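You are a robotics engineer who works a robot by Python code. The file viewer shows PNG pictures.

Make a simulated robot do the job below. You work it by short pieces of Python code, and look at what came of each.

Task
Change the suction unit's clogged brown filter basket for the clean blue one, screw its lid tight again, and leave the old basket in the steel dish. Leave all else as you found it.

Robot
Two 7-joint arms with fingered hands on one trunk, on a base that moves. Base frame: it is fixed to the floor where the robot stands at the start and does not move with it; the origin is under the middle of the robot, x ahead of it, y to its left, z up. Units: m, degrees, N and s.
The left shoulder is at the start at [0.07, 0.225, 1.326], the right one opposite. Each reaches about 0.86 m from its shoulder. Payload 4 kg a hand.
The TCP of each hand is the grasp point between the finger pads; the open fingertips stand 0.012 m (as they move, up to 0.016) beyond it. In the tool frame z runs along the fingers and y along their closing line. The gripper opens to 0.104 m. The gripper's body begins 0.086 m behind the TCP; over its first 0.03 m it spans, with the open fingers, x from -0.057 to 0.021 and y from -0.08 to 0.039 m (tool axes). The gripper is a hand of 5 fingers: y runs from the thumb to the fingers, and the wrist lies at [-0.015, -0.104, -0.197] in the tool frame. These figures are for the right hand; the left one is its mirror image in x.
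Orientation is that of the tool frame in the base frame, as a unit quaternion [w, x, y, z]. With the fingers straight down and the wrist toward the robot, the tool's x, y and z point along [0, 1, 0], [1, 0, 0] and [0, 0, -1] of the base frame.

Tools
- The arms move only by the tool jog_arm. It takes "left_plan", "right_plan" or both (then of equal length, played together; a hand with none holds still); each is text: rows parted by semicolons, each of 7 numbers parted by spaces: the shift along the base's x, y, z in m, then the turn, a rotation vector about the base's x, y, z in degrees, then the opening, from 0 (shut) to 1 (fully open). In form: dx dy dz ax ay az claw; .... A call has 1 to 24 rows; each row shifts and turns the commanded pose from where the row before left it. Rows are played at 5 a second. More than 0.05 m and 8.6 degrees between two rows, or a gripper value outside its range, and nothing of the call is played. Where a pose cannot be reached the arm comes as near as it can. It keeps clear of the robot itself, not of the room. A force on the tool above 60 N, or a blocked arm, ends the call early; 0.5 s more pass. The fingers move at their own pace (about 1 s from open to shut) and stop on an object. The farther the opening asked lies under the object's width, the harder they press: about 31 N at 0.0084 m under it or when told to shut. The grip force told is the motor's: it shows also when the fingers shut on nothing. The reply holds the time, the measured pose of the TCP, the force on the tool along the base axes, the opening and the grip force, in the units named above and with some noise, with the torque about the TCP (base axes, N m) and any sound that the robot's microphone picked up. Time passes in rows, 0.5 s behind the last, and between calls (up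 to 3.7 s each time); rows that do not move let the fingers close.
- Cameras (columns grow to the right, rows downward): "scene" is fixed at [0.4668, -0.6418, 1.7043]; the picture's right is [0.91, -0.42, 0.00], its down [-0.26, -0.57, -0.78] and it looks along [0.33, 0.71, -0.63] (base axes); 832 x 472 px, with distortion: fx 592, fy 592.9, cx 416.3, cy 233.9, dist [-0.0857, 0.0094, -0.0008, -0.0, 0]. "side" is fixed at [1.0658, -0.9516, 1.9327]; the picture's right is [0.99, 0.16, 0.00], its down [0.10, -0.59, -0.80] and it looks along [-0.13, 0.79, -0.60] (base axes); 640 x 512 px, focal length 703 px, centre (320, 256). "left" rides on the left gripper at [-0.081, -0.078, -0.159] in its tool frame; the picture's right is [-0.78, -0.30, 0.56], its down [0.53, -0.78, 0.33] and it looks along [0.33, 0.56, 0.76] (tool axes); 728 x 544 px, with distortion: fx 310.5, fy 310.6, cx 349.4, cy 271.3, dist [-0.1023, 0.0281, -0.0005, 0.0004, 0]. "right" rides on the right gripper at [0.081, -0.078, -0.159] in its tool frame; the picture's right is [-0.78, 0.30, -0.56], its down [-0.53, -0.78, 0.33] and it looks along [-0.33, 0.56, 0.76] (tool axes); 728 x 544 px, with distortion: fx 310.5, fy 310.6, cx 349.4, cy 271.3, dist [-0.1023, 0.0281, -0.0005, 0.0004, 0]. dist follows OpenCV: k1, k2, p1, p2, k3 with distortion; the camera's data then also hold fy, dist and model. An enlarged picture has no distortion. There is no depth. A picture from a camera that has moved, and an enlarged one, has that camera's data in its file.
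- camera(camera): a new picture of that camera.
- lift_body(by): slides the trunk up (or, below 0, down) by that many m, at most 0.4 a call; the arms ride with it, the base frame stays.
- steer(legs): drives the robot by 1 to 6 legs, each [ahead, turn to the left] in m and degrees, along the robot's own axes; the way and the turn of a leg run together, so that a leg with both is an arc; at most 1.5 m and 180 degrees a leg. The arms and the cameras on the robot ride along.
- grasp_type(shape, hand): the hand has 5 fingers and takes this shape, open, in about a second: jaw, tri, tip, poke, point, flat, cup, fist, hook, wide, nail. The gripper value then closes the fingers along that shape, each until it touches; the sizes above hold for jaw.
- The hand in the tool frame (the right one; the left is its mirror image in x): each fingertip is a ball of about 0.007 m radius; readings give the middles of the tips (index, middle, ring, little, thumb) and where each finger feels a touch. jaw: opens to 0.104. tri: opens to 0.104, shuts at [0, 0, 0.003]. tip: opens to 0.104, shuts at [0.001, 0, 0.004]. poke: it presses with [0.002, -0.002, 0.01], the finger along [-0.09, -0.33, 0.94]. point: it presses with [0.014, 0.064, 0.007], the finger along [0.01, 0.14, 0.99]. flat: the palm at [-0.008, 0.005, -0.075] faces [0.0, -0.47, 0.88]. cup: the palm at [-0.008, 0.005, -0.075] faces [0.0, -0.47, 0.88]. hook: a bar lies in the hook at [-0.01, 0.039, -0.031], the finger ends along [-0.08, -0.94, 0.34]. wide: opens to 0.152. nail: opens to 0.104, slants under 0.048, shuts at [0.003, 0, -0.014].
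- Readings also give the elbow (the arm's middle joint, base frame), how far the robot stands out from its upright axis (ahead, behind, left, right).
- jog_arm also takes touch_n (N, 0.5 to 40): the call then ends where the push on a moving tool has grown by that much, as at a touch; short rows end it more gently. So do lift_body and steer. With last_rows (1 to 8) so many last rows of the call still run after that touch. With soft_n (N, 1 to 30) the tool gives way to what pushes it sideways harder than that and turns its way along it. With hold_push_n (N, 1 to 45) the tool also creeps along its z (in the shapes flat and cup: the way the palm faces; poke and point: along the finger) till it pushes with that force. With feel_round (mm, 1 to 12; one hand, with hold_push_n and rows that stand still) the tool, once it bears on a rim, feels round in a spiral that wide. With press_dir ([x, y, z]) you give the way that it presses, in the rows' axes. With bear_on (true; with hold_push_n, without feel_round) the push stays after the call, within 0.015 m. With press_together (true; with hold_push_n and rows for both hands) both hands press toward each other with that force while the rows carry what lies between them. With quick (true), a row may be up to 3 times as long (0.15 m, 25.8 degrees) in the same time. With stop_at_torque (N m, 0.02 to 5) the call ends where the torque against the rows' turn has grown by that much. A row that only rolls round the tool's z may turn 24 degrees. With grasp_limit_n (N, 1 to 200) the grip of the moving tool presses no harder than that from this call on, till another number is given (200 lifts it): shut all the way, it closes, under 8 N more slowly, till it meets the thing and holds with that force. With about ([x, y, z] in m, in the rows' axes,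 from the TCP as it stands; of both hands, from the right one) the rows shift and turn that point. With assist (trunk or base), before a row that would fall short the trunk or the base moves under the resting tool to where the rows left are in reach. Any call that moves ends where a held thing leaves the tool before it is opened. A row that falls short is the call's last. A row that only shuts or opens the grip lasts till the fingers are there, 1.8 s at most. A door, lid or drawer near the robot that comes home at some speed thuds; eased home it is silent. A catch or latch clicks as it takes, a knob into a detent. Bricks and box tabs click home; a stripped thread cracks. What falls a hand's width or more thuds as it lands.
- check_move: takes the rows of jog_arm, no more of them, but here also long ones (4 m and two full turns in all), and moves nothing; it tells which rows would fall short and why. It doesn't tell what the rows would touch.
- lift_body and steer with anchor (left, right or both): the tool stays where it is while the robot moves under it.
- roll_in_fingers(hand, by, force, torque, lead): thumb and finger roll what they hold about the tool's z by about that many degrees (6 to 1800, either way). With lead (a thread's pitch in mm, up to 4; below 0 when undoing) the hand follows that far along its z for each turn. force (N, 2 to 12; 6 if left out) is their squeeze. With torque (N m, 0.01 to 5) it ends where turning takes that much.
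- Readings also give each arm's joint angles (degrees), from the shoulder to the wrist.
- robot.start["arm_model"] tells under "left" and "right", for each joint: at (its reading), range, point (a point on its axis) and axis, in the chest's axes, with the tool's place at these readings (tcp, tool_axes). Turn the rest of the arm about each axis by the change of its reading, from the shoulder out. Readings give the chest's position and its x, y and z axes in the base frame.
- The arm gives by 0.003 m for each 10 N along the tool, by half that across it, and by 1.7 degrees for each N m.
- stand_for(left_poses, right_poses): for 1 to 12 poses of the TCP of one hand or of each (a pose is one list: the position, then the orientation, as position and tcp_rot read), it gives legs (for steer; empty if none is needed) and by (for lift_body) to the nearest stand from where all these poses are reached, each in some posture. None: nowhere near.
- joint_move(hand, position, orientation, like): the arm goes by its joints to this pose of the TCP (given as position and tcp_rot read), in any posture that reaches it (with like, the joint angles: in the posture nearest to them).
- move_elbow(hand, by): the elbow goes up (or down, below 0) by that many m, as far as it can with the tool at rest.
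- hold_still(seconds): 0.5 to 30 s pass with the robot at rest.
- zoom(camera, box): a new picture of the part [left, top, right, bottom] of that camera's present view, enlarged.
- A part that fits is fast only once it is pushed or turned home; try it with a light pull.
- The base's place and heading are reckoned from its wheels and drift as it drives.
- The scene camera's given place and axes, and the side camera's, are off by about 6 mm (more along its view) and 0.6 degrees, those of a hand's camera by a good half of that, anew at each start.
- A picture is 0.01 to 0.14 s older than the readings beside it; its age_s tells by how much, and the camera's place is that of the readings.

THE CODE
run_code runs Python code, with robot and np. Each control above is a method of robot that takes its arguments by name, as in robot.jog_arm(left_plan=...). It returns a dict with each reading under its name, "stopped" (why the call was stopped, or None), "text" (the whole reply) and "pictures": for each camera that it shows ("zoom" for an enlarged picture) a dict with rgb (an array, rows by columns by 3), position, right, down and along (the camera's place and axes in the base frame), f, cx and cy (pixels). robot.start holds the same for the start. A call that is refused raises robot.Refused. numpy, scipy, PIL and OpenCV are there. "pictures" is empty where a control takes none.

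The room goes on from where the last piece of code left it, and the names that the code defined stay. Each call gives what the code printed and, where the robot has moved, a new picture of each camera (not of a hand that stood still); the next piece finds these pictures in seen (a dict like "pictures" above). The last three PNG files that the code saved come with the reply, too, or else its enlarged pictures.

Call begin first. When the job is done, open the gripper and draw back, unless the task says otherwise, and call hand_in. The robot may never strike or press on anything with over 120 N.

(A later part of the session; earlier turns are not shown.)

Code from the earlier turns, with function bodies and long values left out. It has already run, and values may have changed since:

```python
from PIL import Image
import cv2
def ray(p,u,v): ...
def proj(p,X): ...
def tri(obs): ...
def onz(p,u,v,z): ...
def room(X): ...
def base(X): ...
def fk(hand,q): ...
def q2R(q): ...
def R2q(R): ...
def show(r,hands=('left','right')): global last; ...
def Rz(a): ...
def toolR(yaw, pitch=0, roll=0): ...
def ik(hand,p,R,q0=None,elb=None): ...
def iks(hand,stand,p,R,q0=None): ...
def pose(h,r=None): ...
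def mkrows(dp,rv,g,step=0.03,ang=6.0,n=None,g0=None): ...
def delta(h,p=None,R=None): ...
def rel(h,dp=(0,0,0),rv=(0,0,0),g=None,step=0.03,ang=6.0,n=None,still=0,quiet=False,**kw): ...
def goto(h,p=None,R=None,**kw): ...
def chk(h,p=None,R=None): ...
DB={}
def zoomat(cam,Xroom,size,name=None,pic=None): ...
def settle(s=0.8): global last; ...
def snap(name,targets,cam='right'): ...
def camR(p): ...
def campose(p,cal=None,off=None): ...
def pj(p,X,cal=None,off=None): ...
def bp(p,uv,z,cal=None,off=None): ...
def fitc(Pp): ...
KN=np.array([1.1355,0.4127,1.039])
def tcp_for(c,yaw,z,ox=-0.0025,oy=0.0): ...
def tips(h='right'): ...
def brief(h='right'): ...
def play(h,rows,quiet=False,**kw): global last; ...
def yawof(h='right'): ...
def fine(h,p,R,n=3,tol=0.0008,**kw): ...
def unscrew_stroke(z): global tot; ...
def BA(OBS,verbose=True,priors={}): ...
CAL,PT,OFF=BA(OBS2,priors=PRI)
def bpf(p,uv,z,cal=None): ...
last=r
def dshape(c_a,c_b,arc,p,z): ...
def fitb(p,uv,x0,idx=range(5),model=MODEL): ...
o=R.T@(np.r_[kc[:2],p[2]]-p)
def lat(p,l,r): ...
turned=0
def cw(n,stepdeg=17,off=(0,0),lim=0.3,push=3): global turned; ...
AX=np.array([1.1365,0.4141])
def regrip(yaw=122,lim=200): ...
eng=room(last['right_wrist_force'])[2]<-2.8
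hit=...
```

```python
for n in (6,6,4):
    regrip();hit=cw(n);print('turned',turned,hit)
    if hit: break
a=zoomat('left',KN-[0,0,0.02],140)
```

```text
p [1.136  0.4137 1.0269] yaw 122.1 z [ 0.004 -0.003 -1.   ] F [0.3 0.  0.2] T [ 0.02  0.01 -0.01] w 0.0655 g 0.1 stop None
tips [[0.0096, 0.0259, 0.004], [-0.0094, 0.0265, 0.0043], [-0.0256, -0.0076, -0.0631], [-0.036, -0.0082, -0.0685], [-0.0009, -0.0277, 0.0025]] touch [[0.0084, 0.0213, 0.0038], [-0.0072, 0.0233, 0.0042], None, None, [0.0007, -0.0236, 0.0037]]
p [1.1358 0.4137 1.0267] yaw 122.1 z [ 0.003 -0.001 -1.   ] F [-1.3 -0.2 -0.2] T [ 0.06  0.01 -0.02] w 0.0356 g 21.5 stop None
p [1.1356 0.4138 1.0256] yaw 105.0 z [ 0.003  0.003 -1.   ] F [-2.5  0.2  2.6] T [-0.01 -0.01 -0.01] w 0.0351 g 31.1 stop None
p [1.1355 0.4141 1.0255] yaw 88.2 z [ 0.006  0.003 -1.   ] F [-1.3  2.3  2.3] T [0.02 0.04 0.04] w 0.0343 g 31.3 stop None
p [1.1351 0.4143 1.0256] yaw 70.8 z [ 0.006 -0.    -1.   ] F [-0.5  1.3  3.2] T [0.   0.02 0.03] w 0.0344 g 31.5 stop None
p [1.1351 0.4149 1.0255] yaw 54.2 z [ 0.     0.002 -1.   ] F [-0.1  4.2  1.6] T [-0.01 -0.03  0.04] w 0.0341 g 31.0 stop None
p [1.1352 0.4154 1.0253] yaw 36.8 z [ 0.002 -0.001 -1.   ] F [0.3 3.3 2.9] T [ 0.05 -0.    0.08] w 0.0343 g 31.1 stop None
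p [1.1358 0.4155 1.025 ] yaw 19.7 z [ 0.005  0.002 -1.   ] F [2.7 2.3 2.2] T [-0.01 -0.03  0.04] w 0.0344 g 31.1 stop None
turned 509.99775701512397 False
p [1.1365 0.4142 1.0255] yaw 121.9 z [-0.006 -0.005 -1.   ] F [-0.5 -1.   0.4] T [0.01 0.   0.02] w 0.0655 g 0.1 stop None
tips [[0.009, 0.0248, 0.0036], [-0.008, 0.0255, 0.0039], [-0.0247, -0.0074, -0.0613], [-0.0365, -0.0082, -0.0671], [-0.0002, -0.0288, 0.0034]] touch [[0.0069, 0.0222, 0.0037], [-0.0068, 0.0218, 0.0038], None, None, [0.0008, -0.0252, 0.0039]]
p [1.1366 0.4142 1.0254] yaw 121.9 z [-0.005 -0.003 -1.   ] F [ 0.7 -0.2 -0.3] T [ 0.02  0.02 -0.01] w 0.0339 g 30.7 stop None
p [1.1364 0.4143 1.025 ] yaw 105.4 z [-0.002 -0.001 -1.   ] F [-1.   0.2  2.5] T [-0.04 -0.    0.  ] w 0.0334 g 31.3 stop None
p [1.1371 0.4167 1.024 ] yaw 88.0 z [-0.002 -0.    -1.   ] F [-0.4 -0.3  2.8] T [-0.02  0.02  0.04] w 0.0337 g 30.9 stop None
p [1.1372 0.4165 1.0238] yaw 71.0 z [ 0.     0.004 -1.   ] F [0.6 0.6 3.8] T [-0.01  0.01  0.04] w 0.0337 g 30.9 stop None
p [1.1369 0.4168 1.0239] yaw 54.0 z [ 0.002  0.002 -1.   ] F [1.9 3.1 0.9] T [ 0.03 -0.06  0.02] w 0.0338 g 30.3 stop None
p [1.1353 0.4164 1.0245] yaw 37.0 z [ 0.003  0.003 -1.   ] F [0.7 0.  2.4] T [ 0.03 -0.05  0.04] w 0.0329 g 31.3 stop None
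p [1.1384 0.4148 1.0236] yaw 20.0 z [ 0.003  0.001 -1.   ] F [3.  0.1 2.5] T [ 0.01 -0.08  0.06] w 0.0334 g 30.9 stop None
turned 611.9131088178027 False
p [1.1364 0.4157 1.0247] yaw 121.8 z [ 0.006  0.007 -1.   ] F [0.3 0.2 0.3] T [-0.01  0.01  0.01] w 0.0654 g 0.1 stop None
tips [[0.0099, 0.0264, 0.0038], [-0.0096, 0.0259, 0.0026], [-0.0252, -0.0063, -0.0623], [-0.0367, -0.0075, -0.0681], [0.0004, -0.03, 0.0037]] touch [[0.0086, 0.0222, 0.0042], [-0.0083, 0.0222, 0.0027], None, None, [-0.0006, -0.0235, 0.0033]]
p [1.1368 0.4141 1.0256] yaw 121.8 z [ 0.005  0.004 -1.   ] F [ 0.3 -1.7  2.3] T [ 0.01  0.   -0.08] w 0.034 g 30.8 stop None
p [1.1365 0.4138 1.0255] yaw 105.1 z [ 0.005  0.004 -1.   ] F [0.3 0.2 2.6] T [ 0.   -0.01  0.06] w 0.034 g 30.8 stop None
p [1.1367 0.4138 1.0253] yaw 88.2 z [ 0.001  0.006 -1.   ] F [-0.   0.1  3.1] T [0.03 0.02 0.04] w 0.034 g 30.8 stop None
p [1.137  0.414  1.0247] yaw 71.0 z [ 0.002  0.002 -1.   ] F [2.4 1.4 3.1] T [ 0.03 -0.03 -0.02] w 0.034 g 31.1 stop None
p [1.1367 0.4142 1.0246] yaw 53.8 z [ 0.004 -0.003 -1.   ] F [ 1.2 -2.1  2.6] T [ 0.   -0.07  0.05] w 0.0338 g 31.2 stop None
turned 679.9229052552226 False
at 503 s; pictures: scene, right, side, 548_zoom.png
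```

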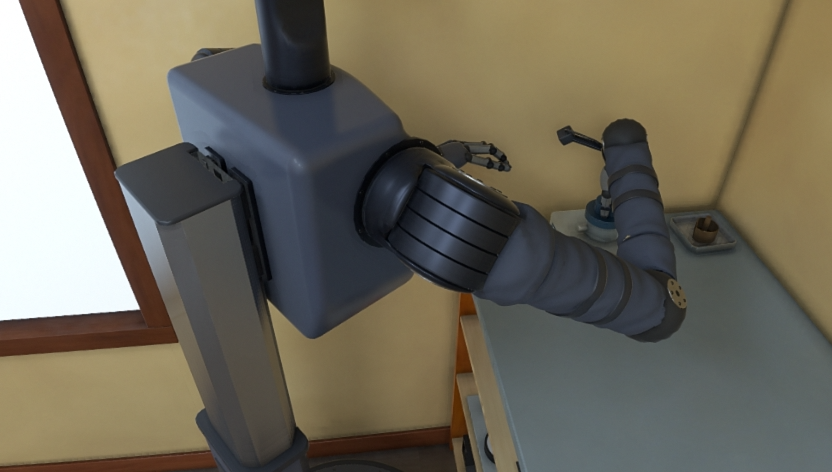

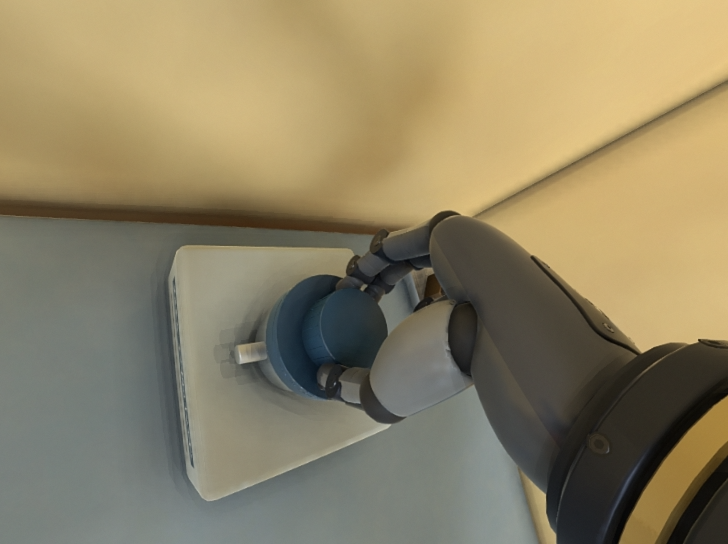

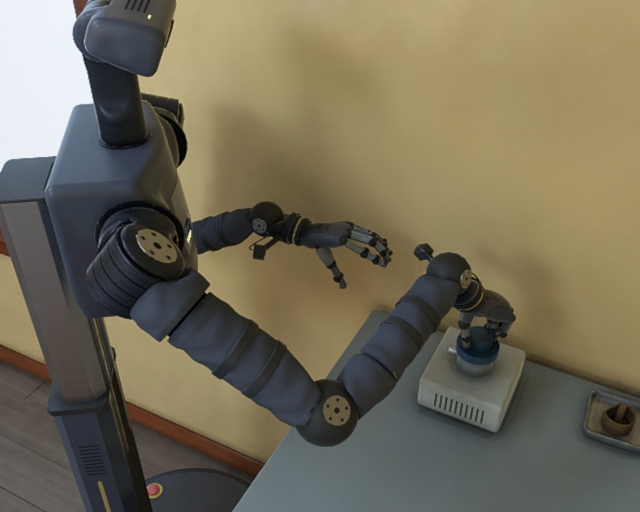

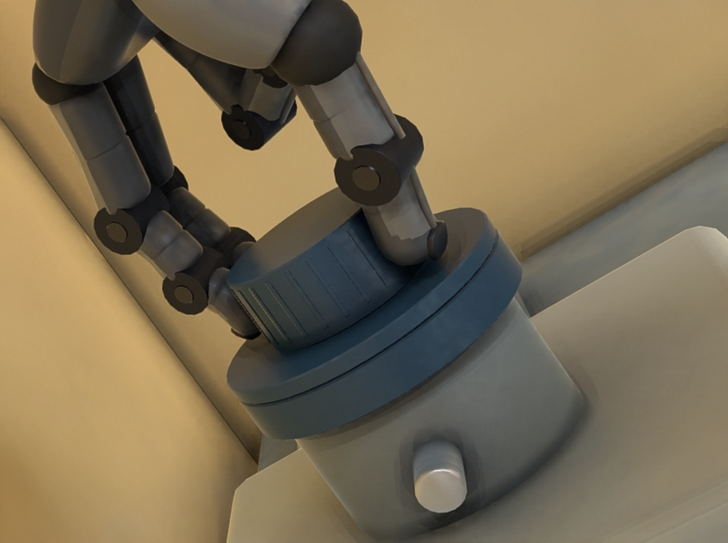

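```python
regrip(118)
for i in range(24):
    hit=cw(1,stepdeg=4,lim=0.5);print('   turned %.1f'%turned)
    if hit: break
tips()
a=zoomat('left',KN-[0,0,0.02],140);b=zoomat('right',KN,260)
```

```text
p [1.136  0.4148 1.0241] yaw 117.9 z [-0.005  0.007 -1.   ] F [-0.8  0.9 -0.1] T [ 0.03 -0.01  0.01] w 0.0636 g 0.1 stop None
tips [[0.0091, 0.026, 0.0041], [-0.0093, 0.0263, 0.0041], [-0.0249, -0.0062, -0.0614], [-0.0358, -0.0075, -0.0674], [-0.0006, -0.0291, 0.0031]] touch [[0.0079, 0.0219, 0.0041], [-0.007, 0.0215, 0.0038], None, None, [0.0006, -0.0239, 0.003]]
p [1.1361 0.4142 1.0239] yaw 117.9 z [-0.004  0.005 -1.   ] F [0.2 0.1 2.2] T [-0.08 -0.05 -0.04] w 0.0344 g 30.7 stop None
p [1.1357 0.4135 1.0251] yaw 114.4 z [-0.003  0.003 -1.   ] F [ 1.3 -0.1  2.6] T [-0.   -0.05  0.04] w 0.0343 g 31.4 stop None
   turned 683.4
p [1.1361 0.4139 1.025 ] yaw 110.0 z [-0.002  0.006 -1.   ] F [ 1.4 -0.9  3. ] T [-0.04 -0.03  0.03] w 0.0342 g 30.9 stop None
   turned 687.8
p [1.1372 0.4139 1.0245] yaw 106.2 z [-0.001  0.004 -1.   ] F [1.6 0.6 2.3] T [-0.03 -0.    0.05] w 0.0342 g 31.2 stop None
   turned 691.6
p [1.1376 0.4141 1.0245] yaw 102.2 z [ 0.     0.006 -1.   ] F [ 1.7 -0.9  3.1] T [-0.03 -0.04  0.03] w 0.0342 g 31.1 stop None
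   turned 695.6
p [1.1369 0.4145 1.0235] yaw 98.3 z [-0.001  0.004 -1.   ] F [ 0.8 -1.   3.8] T [-0.03 -0.02  0.07] w 0.0342 g 30.9 stop None
   turned 699.5
p [1.1353 0.4139 1.0233] yaw 94.1 z [-0.001  0.006 -1.   ] F [ 0.5 -1.3  2.8] T [-0.    0.01  0.04] w 0.0334 g 30.7 stop None
   turned 703.7
p [1.1349 0.4139 1.0233] yaw 90.4 z [-0.002  0.01  -1.   ] F [-1.  -1.   3.1] T [-0.    0.01  0.08] w 0.0333 g 30.7 stop None
   turned 707.4
p [1.1349 0.4138 1.0233] yaw 86.2 z [ 0.001  0.01  -1.   ] F [0.4 0.7 2.7] T [-0.03  0.01  0.17] w 0.0333 g 30.8 stop None
   turned 711.6
p [1.135  0.414  1.0232] yaw 82.5 z [ 0.003  0.008 -1.   ] F [0.4 0.8 3.7] T [-0.03  0.03  0.23] w 0.0342 g 30.9 stop None
   turned 715.3
p [1.135  0.4142 1.0232] yaw 78.6 z [ 0.003  0.008 -1.   ] F [-1.1  0.4  3. ] T [-0.01  0.01  0.28] w 0.0339 g 30.9 stop None
   turned 719.2
p [1.1348 0.4142 1.0232] yaw 74.7 z [ 0.006  0.008 -1.   ] F [-2.8 -0.4  2.6] T [ 0.01 -0.02  0.33] w 0.0336 g 31.1 stop None
   turned 723.1
p [1.1362 0.4148 1.0237] yaw 70.5 z [ 0.004  0.01  -1.   ] F [-1.4 -0.8  4.5] T [-0.03  0.02  0.34] w 0.0335 g 31.1 stop None
   turned 727.3
p [1.1365 0.4147 1.0238] yaw 67.0 z [ 0.006  0.01  -1.   ] F [-1.2 -0.4  1.7] T [-0.03  0.01  0.41] w 0.0334 g 31.2 stop None
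   turned 730.8
p [1.1356 0.415  1.0237] yaw 63.1 z [ 0.003  0.008 -1.   ] F [-0.9 -0.   4.8] T [ 0.06 -0.04  0.5 ] w 0.0332 g 31.4 stop None
   turned 734.7
p [1.1328 0.4183 1.0232] yaw 59.2 z [ 0.005  0.013 -1.   ] F [-2.5  9.8  1.2] T [ 0.1  -0.11  0.08] w 0.0315 g 31.2 stop None
   turned 738.6
p [1.1381 0.4243 1.0227] yaw 54.4 z [ 0.005  0.019 -1.   ] F [ 9.2 20.3  3.3] T [0.1  0.   0.07] w 0.0117 g 31.1 stop None
   turned 743.4
p [1.1395 0.4278 1.0243] yaw 50.4 z [ 0.007  0.017 -1.   ] F [ 8.8 17.9  2.7] T [ 0.05 -0.02  0.05] w 0.0108 g 31.5 stop None
   turned 747.4
  >> ['stopped in row 4 (right hand): the held thing left the tool; the commanded pose is now the measured one']
p [1.1407 0.4319 1.024 ] yaw 46.6 z [ 0.013  0.03  -0.999] F [ 7.8 12.7 -0.5] T [ 0.1  -0.01  0.17] w 0.0057 g 31.6 stop stopped in row 4 (right hand): the held thing left the tool; the commanded pose is now the measured one
   turned 751.2
tips [[0.006, 0.0094, 0.0041], [-0.0079, 0.0119, 0.0039], [-0.0251, -0.0043, -0.0664], [-0.0371, -0.0047, -0.0706], [0.0146, 0.0102, -0.008]] touch [None, [-0.008, 0.0079, 0.0046], None, None, None]
at 530 s; pictures: scene, right, side, 576_zoom.png, 578_zoom.png
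```

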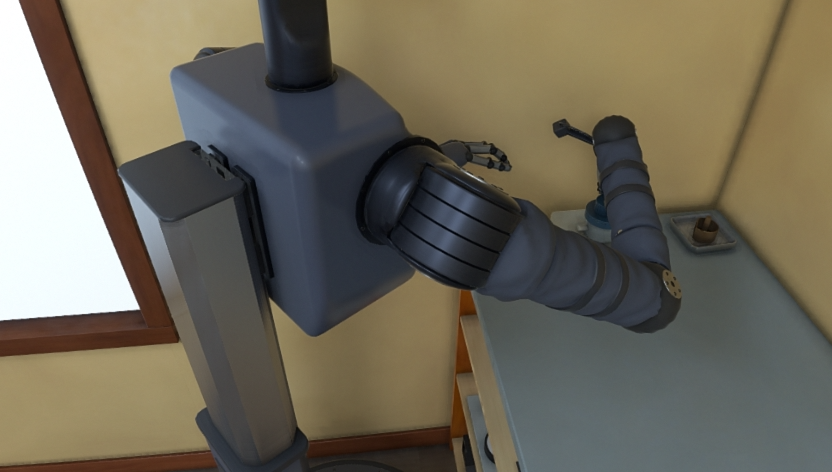

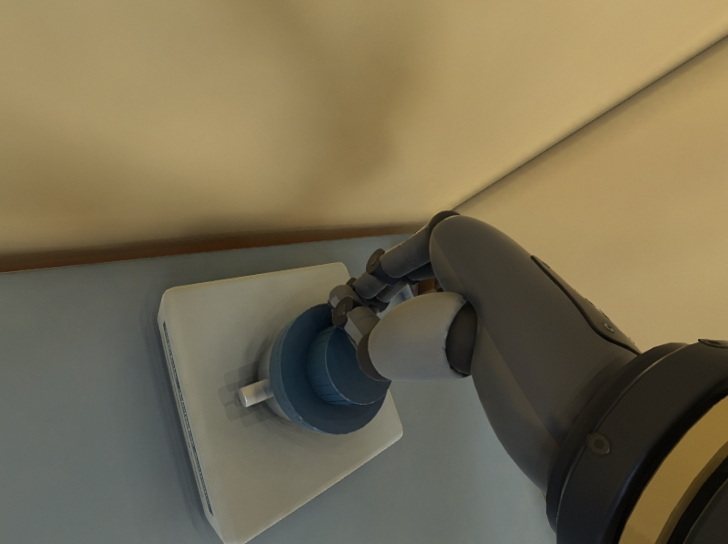

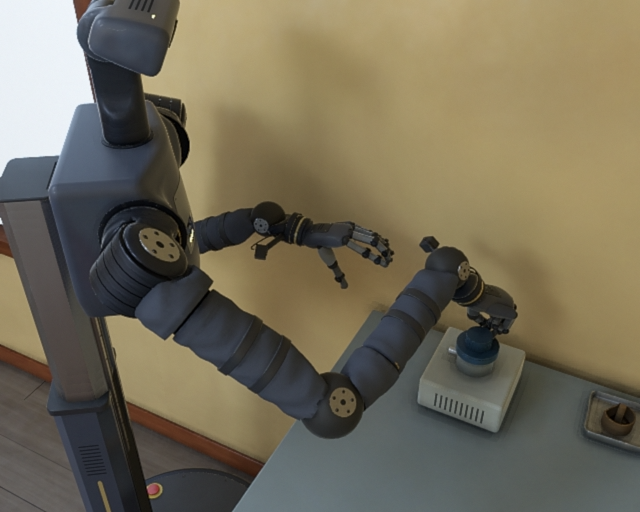

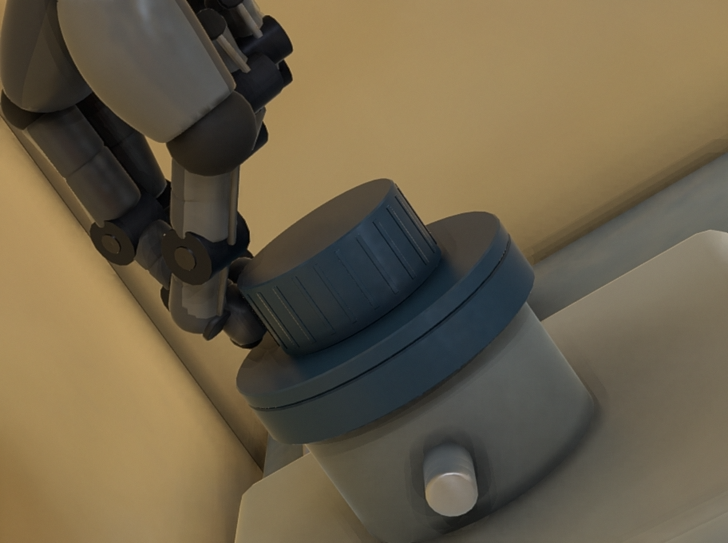

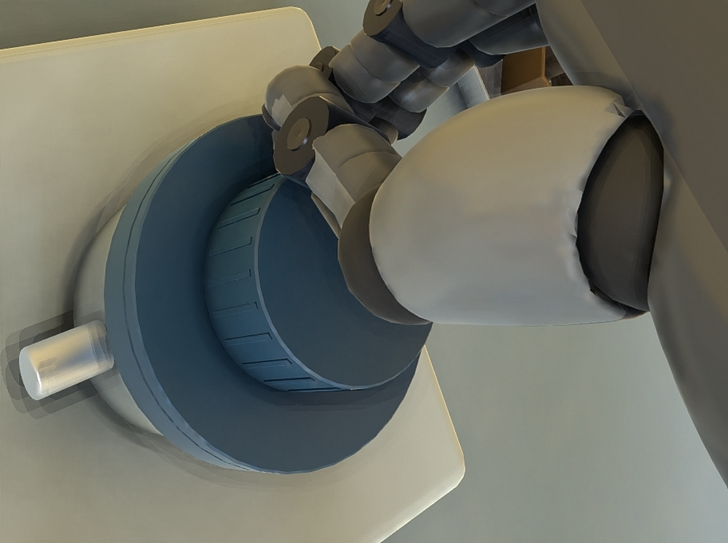

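```python
rel('right',dp=[0.005,0.008,0.002],step=0.003,still=2);tips()
rel('right',dp=[0,0,0.04],step=0.006,still=1,touch_n=6);tips()
rel('right',g=0.7,still=3)
goto('right',[AX[0],AX[1],1.065],toolR(50),step=0.015)
snap('U',{'lid':(KN,200)})
a=zoomat('left',KN-[0,0,0.02],140,'Ltight1');c=zoomat('side',KN-[0,0,0.05],200,'S1')
```

```text
p [1.1447 0.4381 1.0228] yaw 46.5 z [ 0.008  0.027 -1.   ] F [ 4.2 10.  -3.8] T [0.04 0.03 0.11] w 0.0025 g 31.3 stop None
tips [[0.0076, 0.0086, 0.004], [-0.0089, 0.006, 0.003], [-0.0251, -0.0043, -0.0664], [-0.0371, -0.0047, -0.0706], [0.0157, 0.011, -0.0075]] touch [None, [-0.0106, 0.0012, 0.003], None, None, None]
p [1.1439 0.4347 1.0674] yaw 46.4 z [ 0.007  0.023 -1.   ] F [-0.3  0.1 -0.1] T [-0.03 -0.    0.01] w 0.0001 g 31.1 stop None
tips [[0.0081, 0.0063, 0.0048], [-0.01, -0.0135, -0.007], [-0.0251, -0.0043, -0.0664], [-0.0371, -0.0047, -0.0706], [0.0171, 0.0108, -0.0052]] touch None
p [1.1437 0.4345 1.0676] yaw 46.4 z [ 0.009  0.023 -1.   ] F [0.3 0.  0.5] T [ 0.    0.   -0.02] w 0.0721 g 0.2 stop None
p [1.135  0.415  1.0639] yaw 49.9 z [-0.001 -0.004 -1.   ] F [0.7 1.1 0.7] T [-0.02  0.   -0.02] w 0.0721 g 0.0 stop None
U cam in tool [ 0.0812 -0.0792 -0.1591]
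at 537 s; pictures: scene, right, side, 586_zoom.png, 588_zoom.png, 590_zoom.png
```

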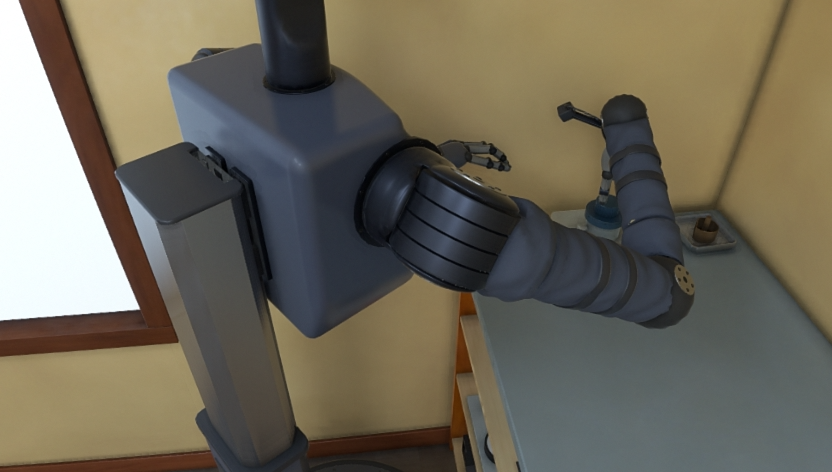

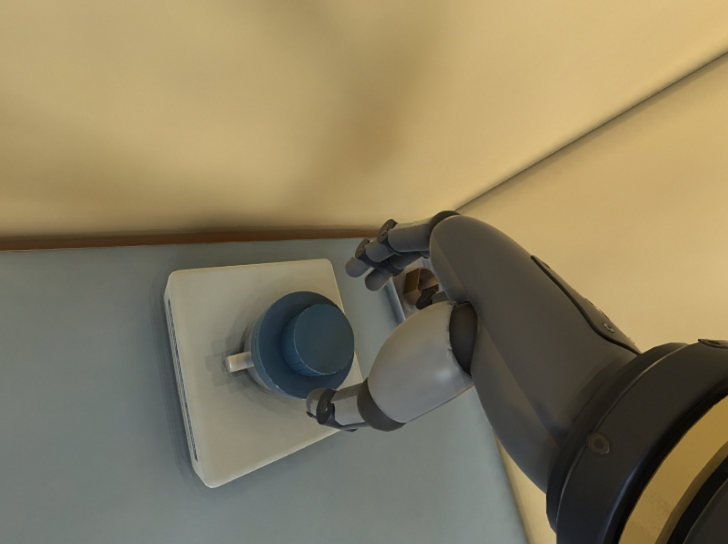

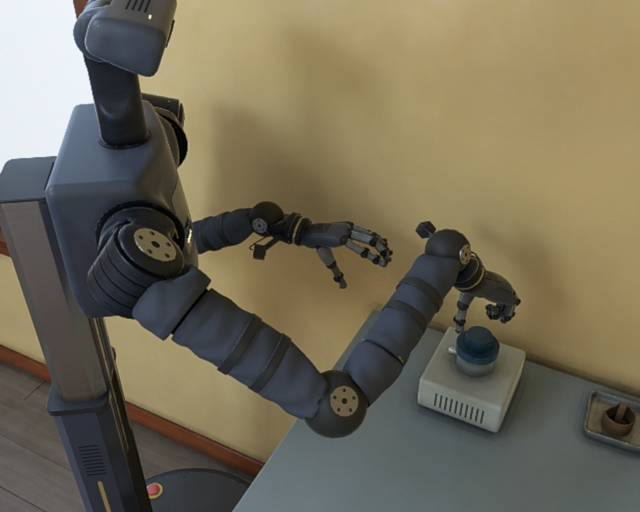

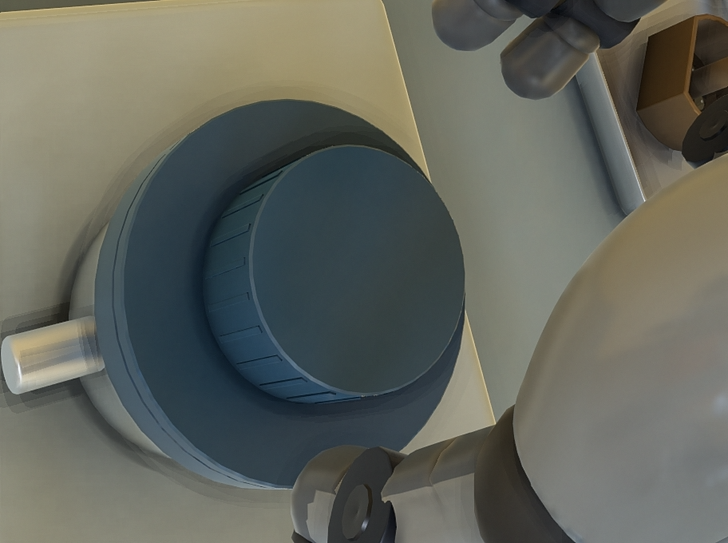

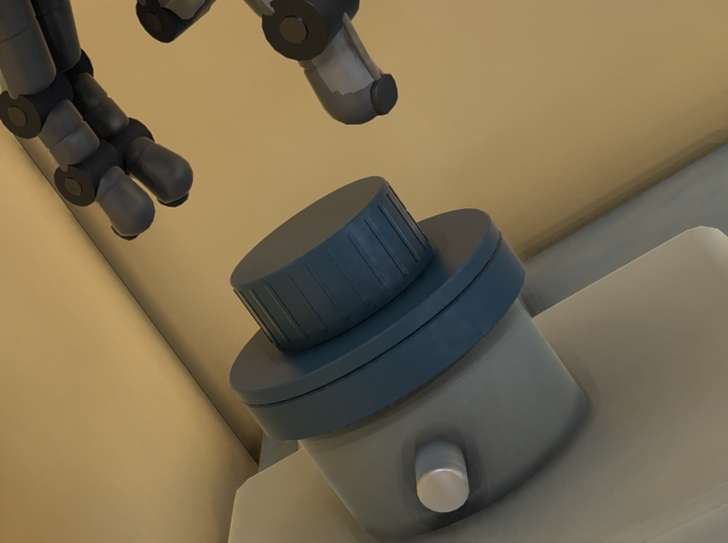

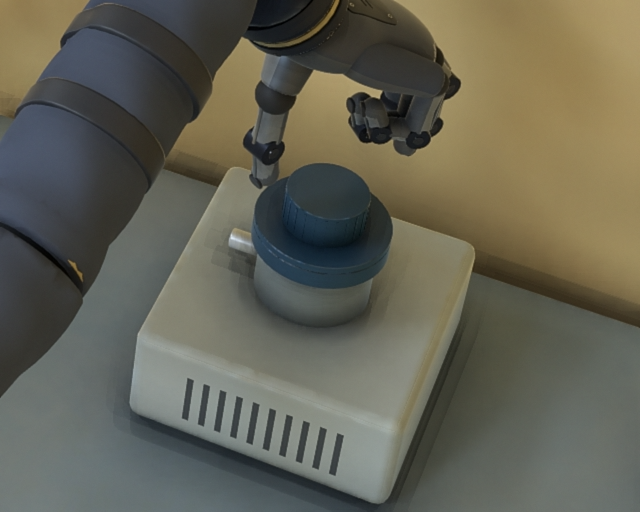

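```python
def unwrap(p,kuv,z=1.034):
    c=fitc(bp(p,kuv,z,CAL));az=np.radians(np.arange(90,330,0.25));hs=np.linspace(0.001,-0.024,100)
    X=np.array([[c[0]+(c[2]+0.0003)*np.cos(a),c[1]+(c[2]+0.0003)*np.sin(a),z+h] for h in hs for a in az])
    uv=pj(p,X,CAL).reshape(len(hs),len(az),2).astype(np.float32)
    im=cv2.remap(p['rgb'],uv[...,0],uv[...,1],cv2.INTER_CUBIC).astype(float)
    g=im.mean(2);g=(g-cv2.GaussianBlur(g,(0,0),12))*8+128
    return np.clip(g,0,255).astype(np.uint8),c
def stack(items,fn):
    ims=[]
    for p,k in items:
        g,c=unwrap(p,k);print(c);ims+=[g,np.full((6,g.shape[1]),255,np.uint8)]
    im=np.vstack(ims);im=cv2.cvtColor(im,cv2.COLOR_GRAY2RGB)
    for d in range(90,330,15): cv2.putText(im,str(d),((d-90)*4,10),0,0.35,(255,0,0));im[:14,(d-90)*4]=(255,0,0)
    Image.fromarray(im).save(fn);return ims
kE=[(390,305),(475,197),(580,305),(490,418)];kD=[(285,365),(390,248),(489,370),(385,486)]
kU=[(250,265),(355,145),(465,275),(370,395),(285,173),(430,180)]
ims=stack([(DB['lidE'],kE),(DB['lidD'],kD),(DB['lidU'],kU)],'ribs.png')
for g in ims[::2]:
    s=g[25:70].mean(0).astype(float);az=np.arange(90,330,0.25)
    from scipy.signal import find_peaks
    pk=find_peaks(-s,prominence=20,distance=8)[0];print(az[pk])
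```

```text
[1.1369 0.4133 0.0237 0.    ]
[1.1359 0.4135 0.0236 0.0001]
[1.1368 0.4139 0.0238 0.0002]
[ 99.   103.25 105.75 116.5  118.75 121.25 132.   136.25 148.25 163.25
 170.   178.25 180.5  182.5  193.25 195.5  198.   208.   214.5  223.
 237.25 250.5 ]
[129.   148.   157.75 165.   175.5  180.75 191.5  196.   211.   222.75
 237.75 244.5  252.75 255.25 260.25 267.5  273.   282.5  291.25 303.25]
[102.   115.5  120.75 130.75 133.5  136.   146.75 151.25 163.   166.25
 178.25 193.   195.5  198.   208.   215.   222.75 225.5  228.   237.5
 244.25 251.75 265.75 276.5 ]
at 537 s; pictures: ribs.png
```

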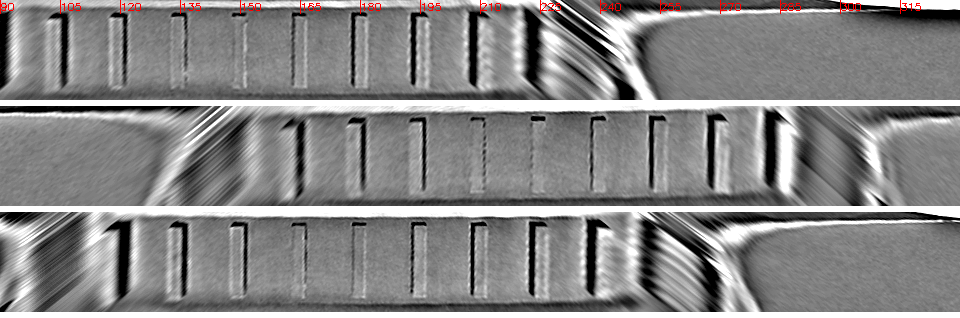

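```python
goto('right',[1.15,0.36,1.13],toolR(45),step=0.02,g=1.0,quiet=True)
goto('right',[1.17,0.26,1.14],toolR(35),step=0.025,quiet=True)
settle()
a=zoomat('right',[1.408,0.459,0.90],160)
goto('right',[1.02,0.02,1.16],toolR(25),step=0.025,quiet=True)
last=robot.grasp_type(shape='jaw',hand='right')
rel('left',dp=[-0.03,-0.02,0.02],step=0.015,quiet=True)
r=robot.steer(legs=[[-0.15,0]]);show(r)
c=zoomat('side',[1.27,0.42,0.95],280);d=zoomat('scene',[1.25,0.42,0.95],240)
```

```text
>> ['right hand out of reach, approached as far as the arm can: row 9 (row 9: joint 4 at its end (1 is at the shoulder); short by 0.005 m and 0.0 degrees)']
t 546.6 stopped None base [0.4257, -0.0941, 16.5] out [0.47, 0.27, 0.354, 0.624] chest z 1.3343
left room [0.7306 0.3285 1.0918] y [0.701 0.061 0.711] z [ 0.707  0.068 -0.704] F [ 0.6  0.3 -0.3] T [ 0.01 -0.02  0.02] w 0.1036 g 0.0
   q [-20.7, 12.3, -17.8, 142.2, 15.6, -36.8, -9.3] elbow [0.2411 0.268  1.0246]
right room [ 0.9355 -0.0053  1.154 ] y [0.886 0.464 0.   ] z [ 0.  0. -1.] F [-0.5 -0.2  0.7] T [ 0.03 -0.02  0.01] w 0.104 g 0.2
   q [20.8, 103.2, -22.4, 143.8, 62.1, -61.5, 67.7] elbow [ 0.7979 -0.3653  1.4062]
at 547 s; pictures: scene, right, left, side, 596_zoom.png, 602_zoom.png, 604_zoom.png
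```

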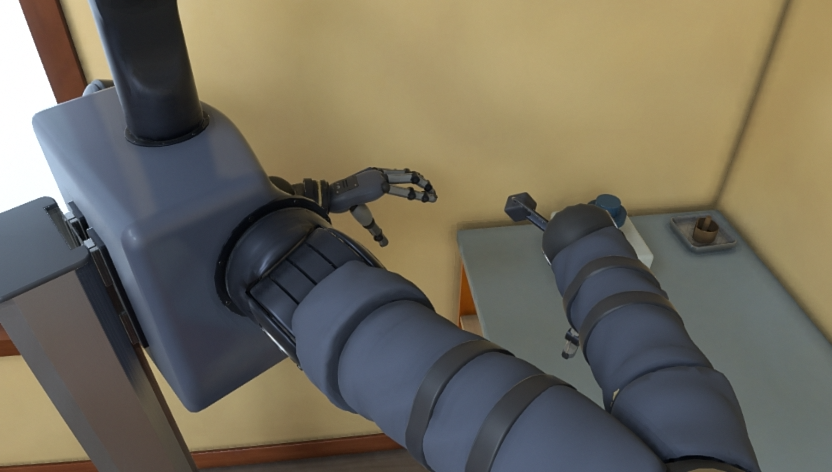

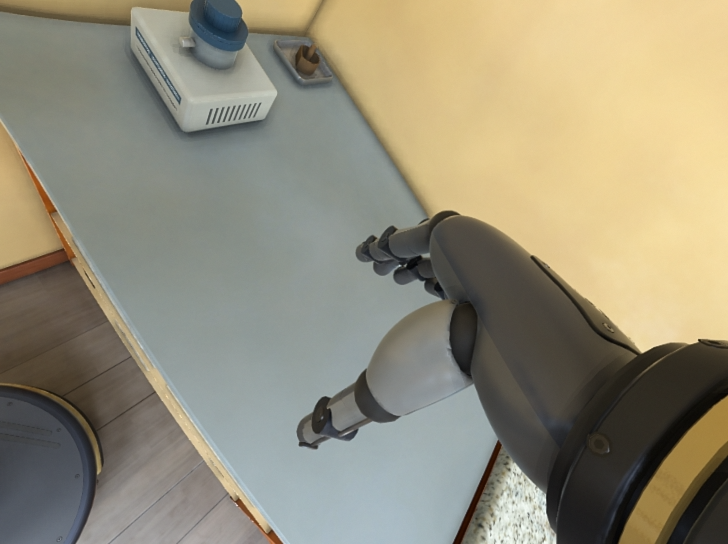

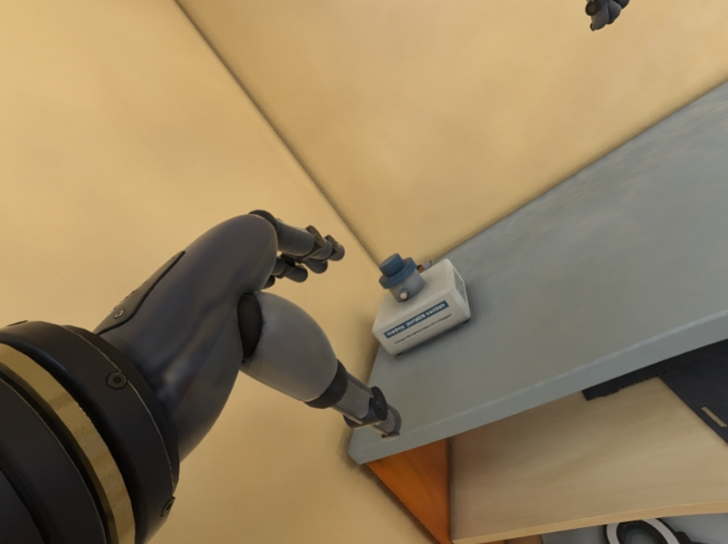

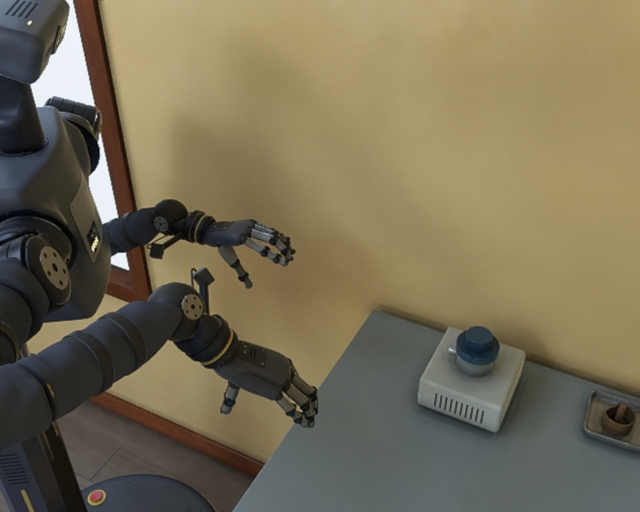

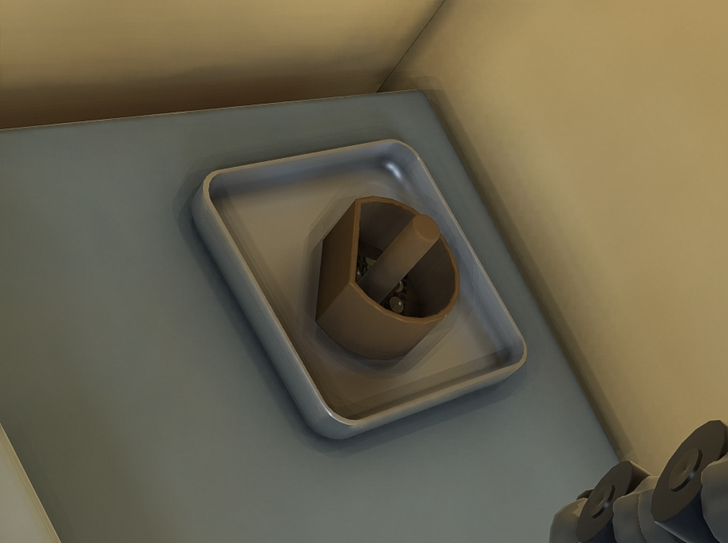

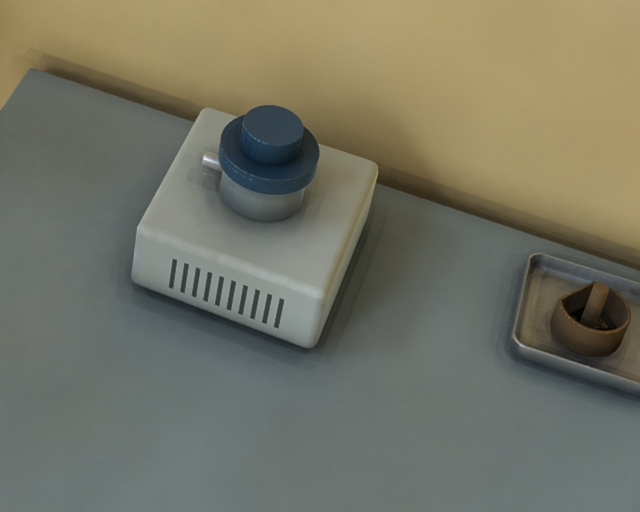

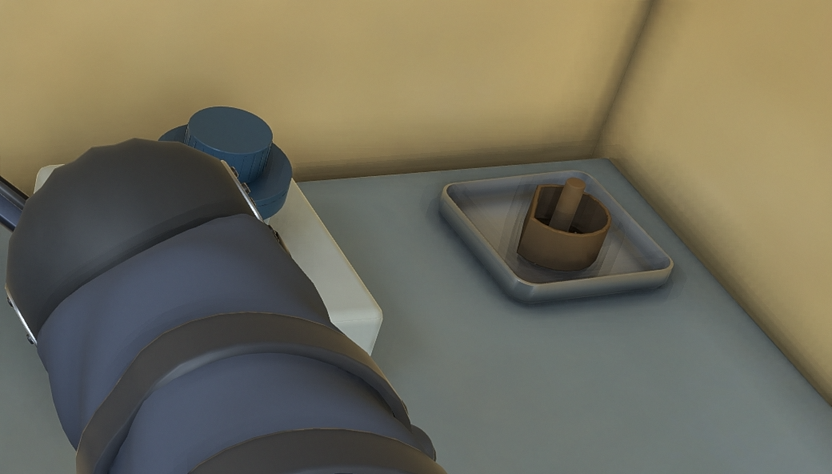

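Request:
hand_in()

```text
Handed in.
```

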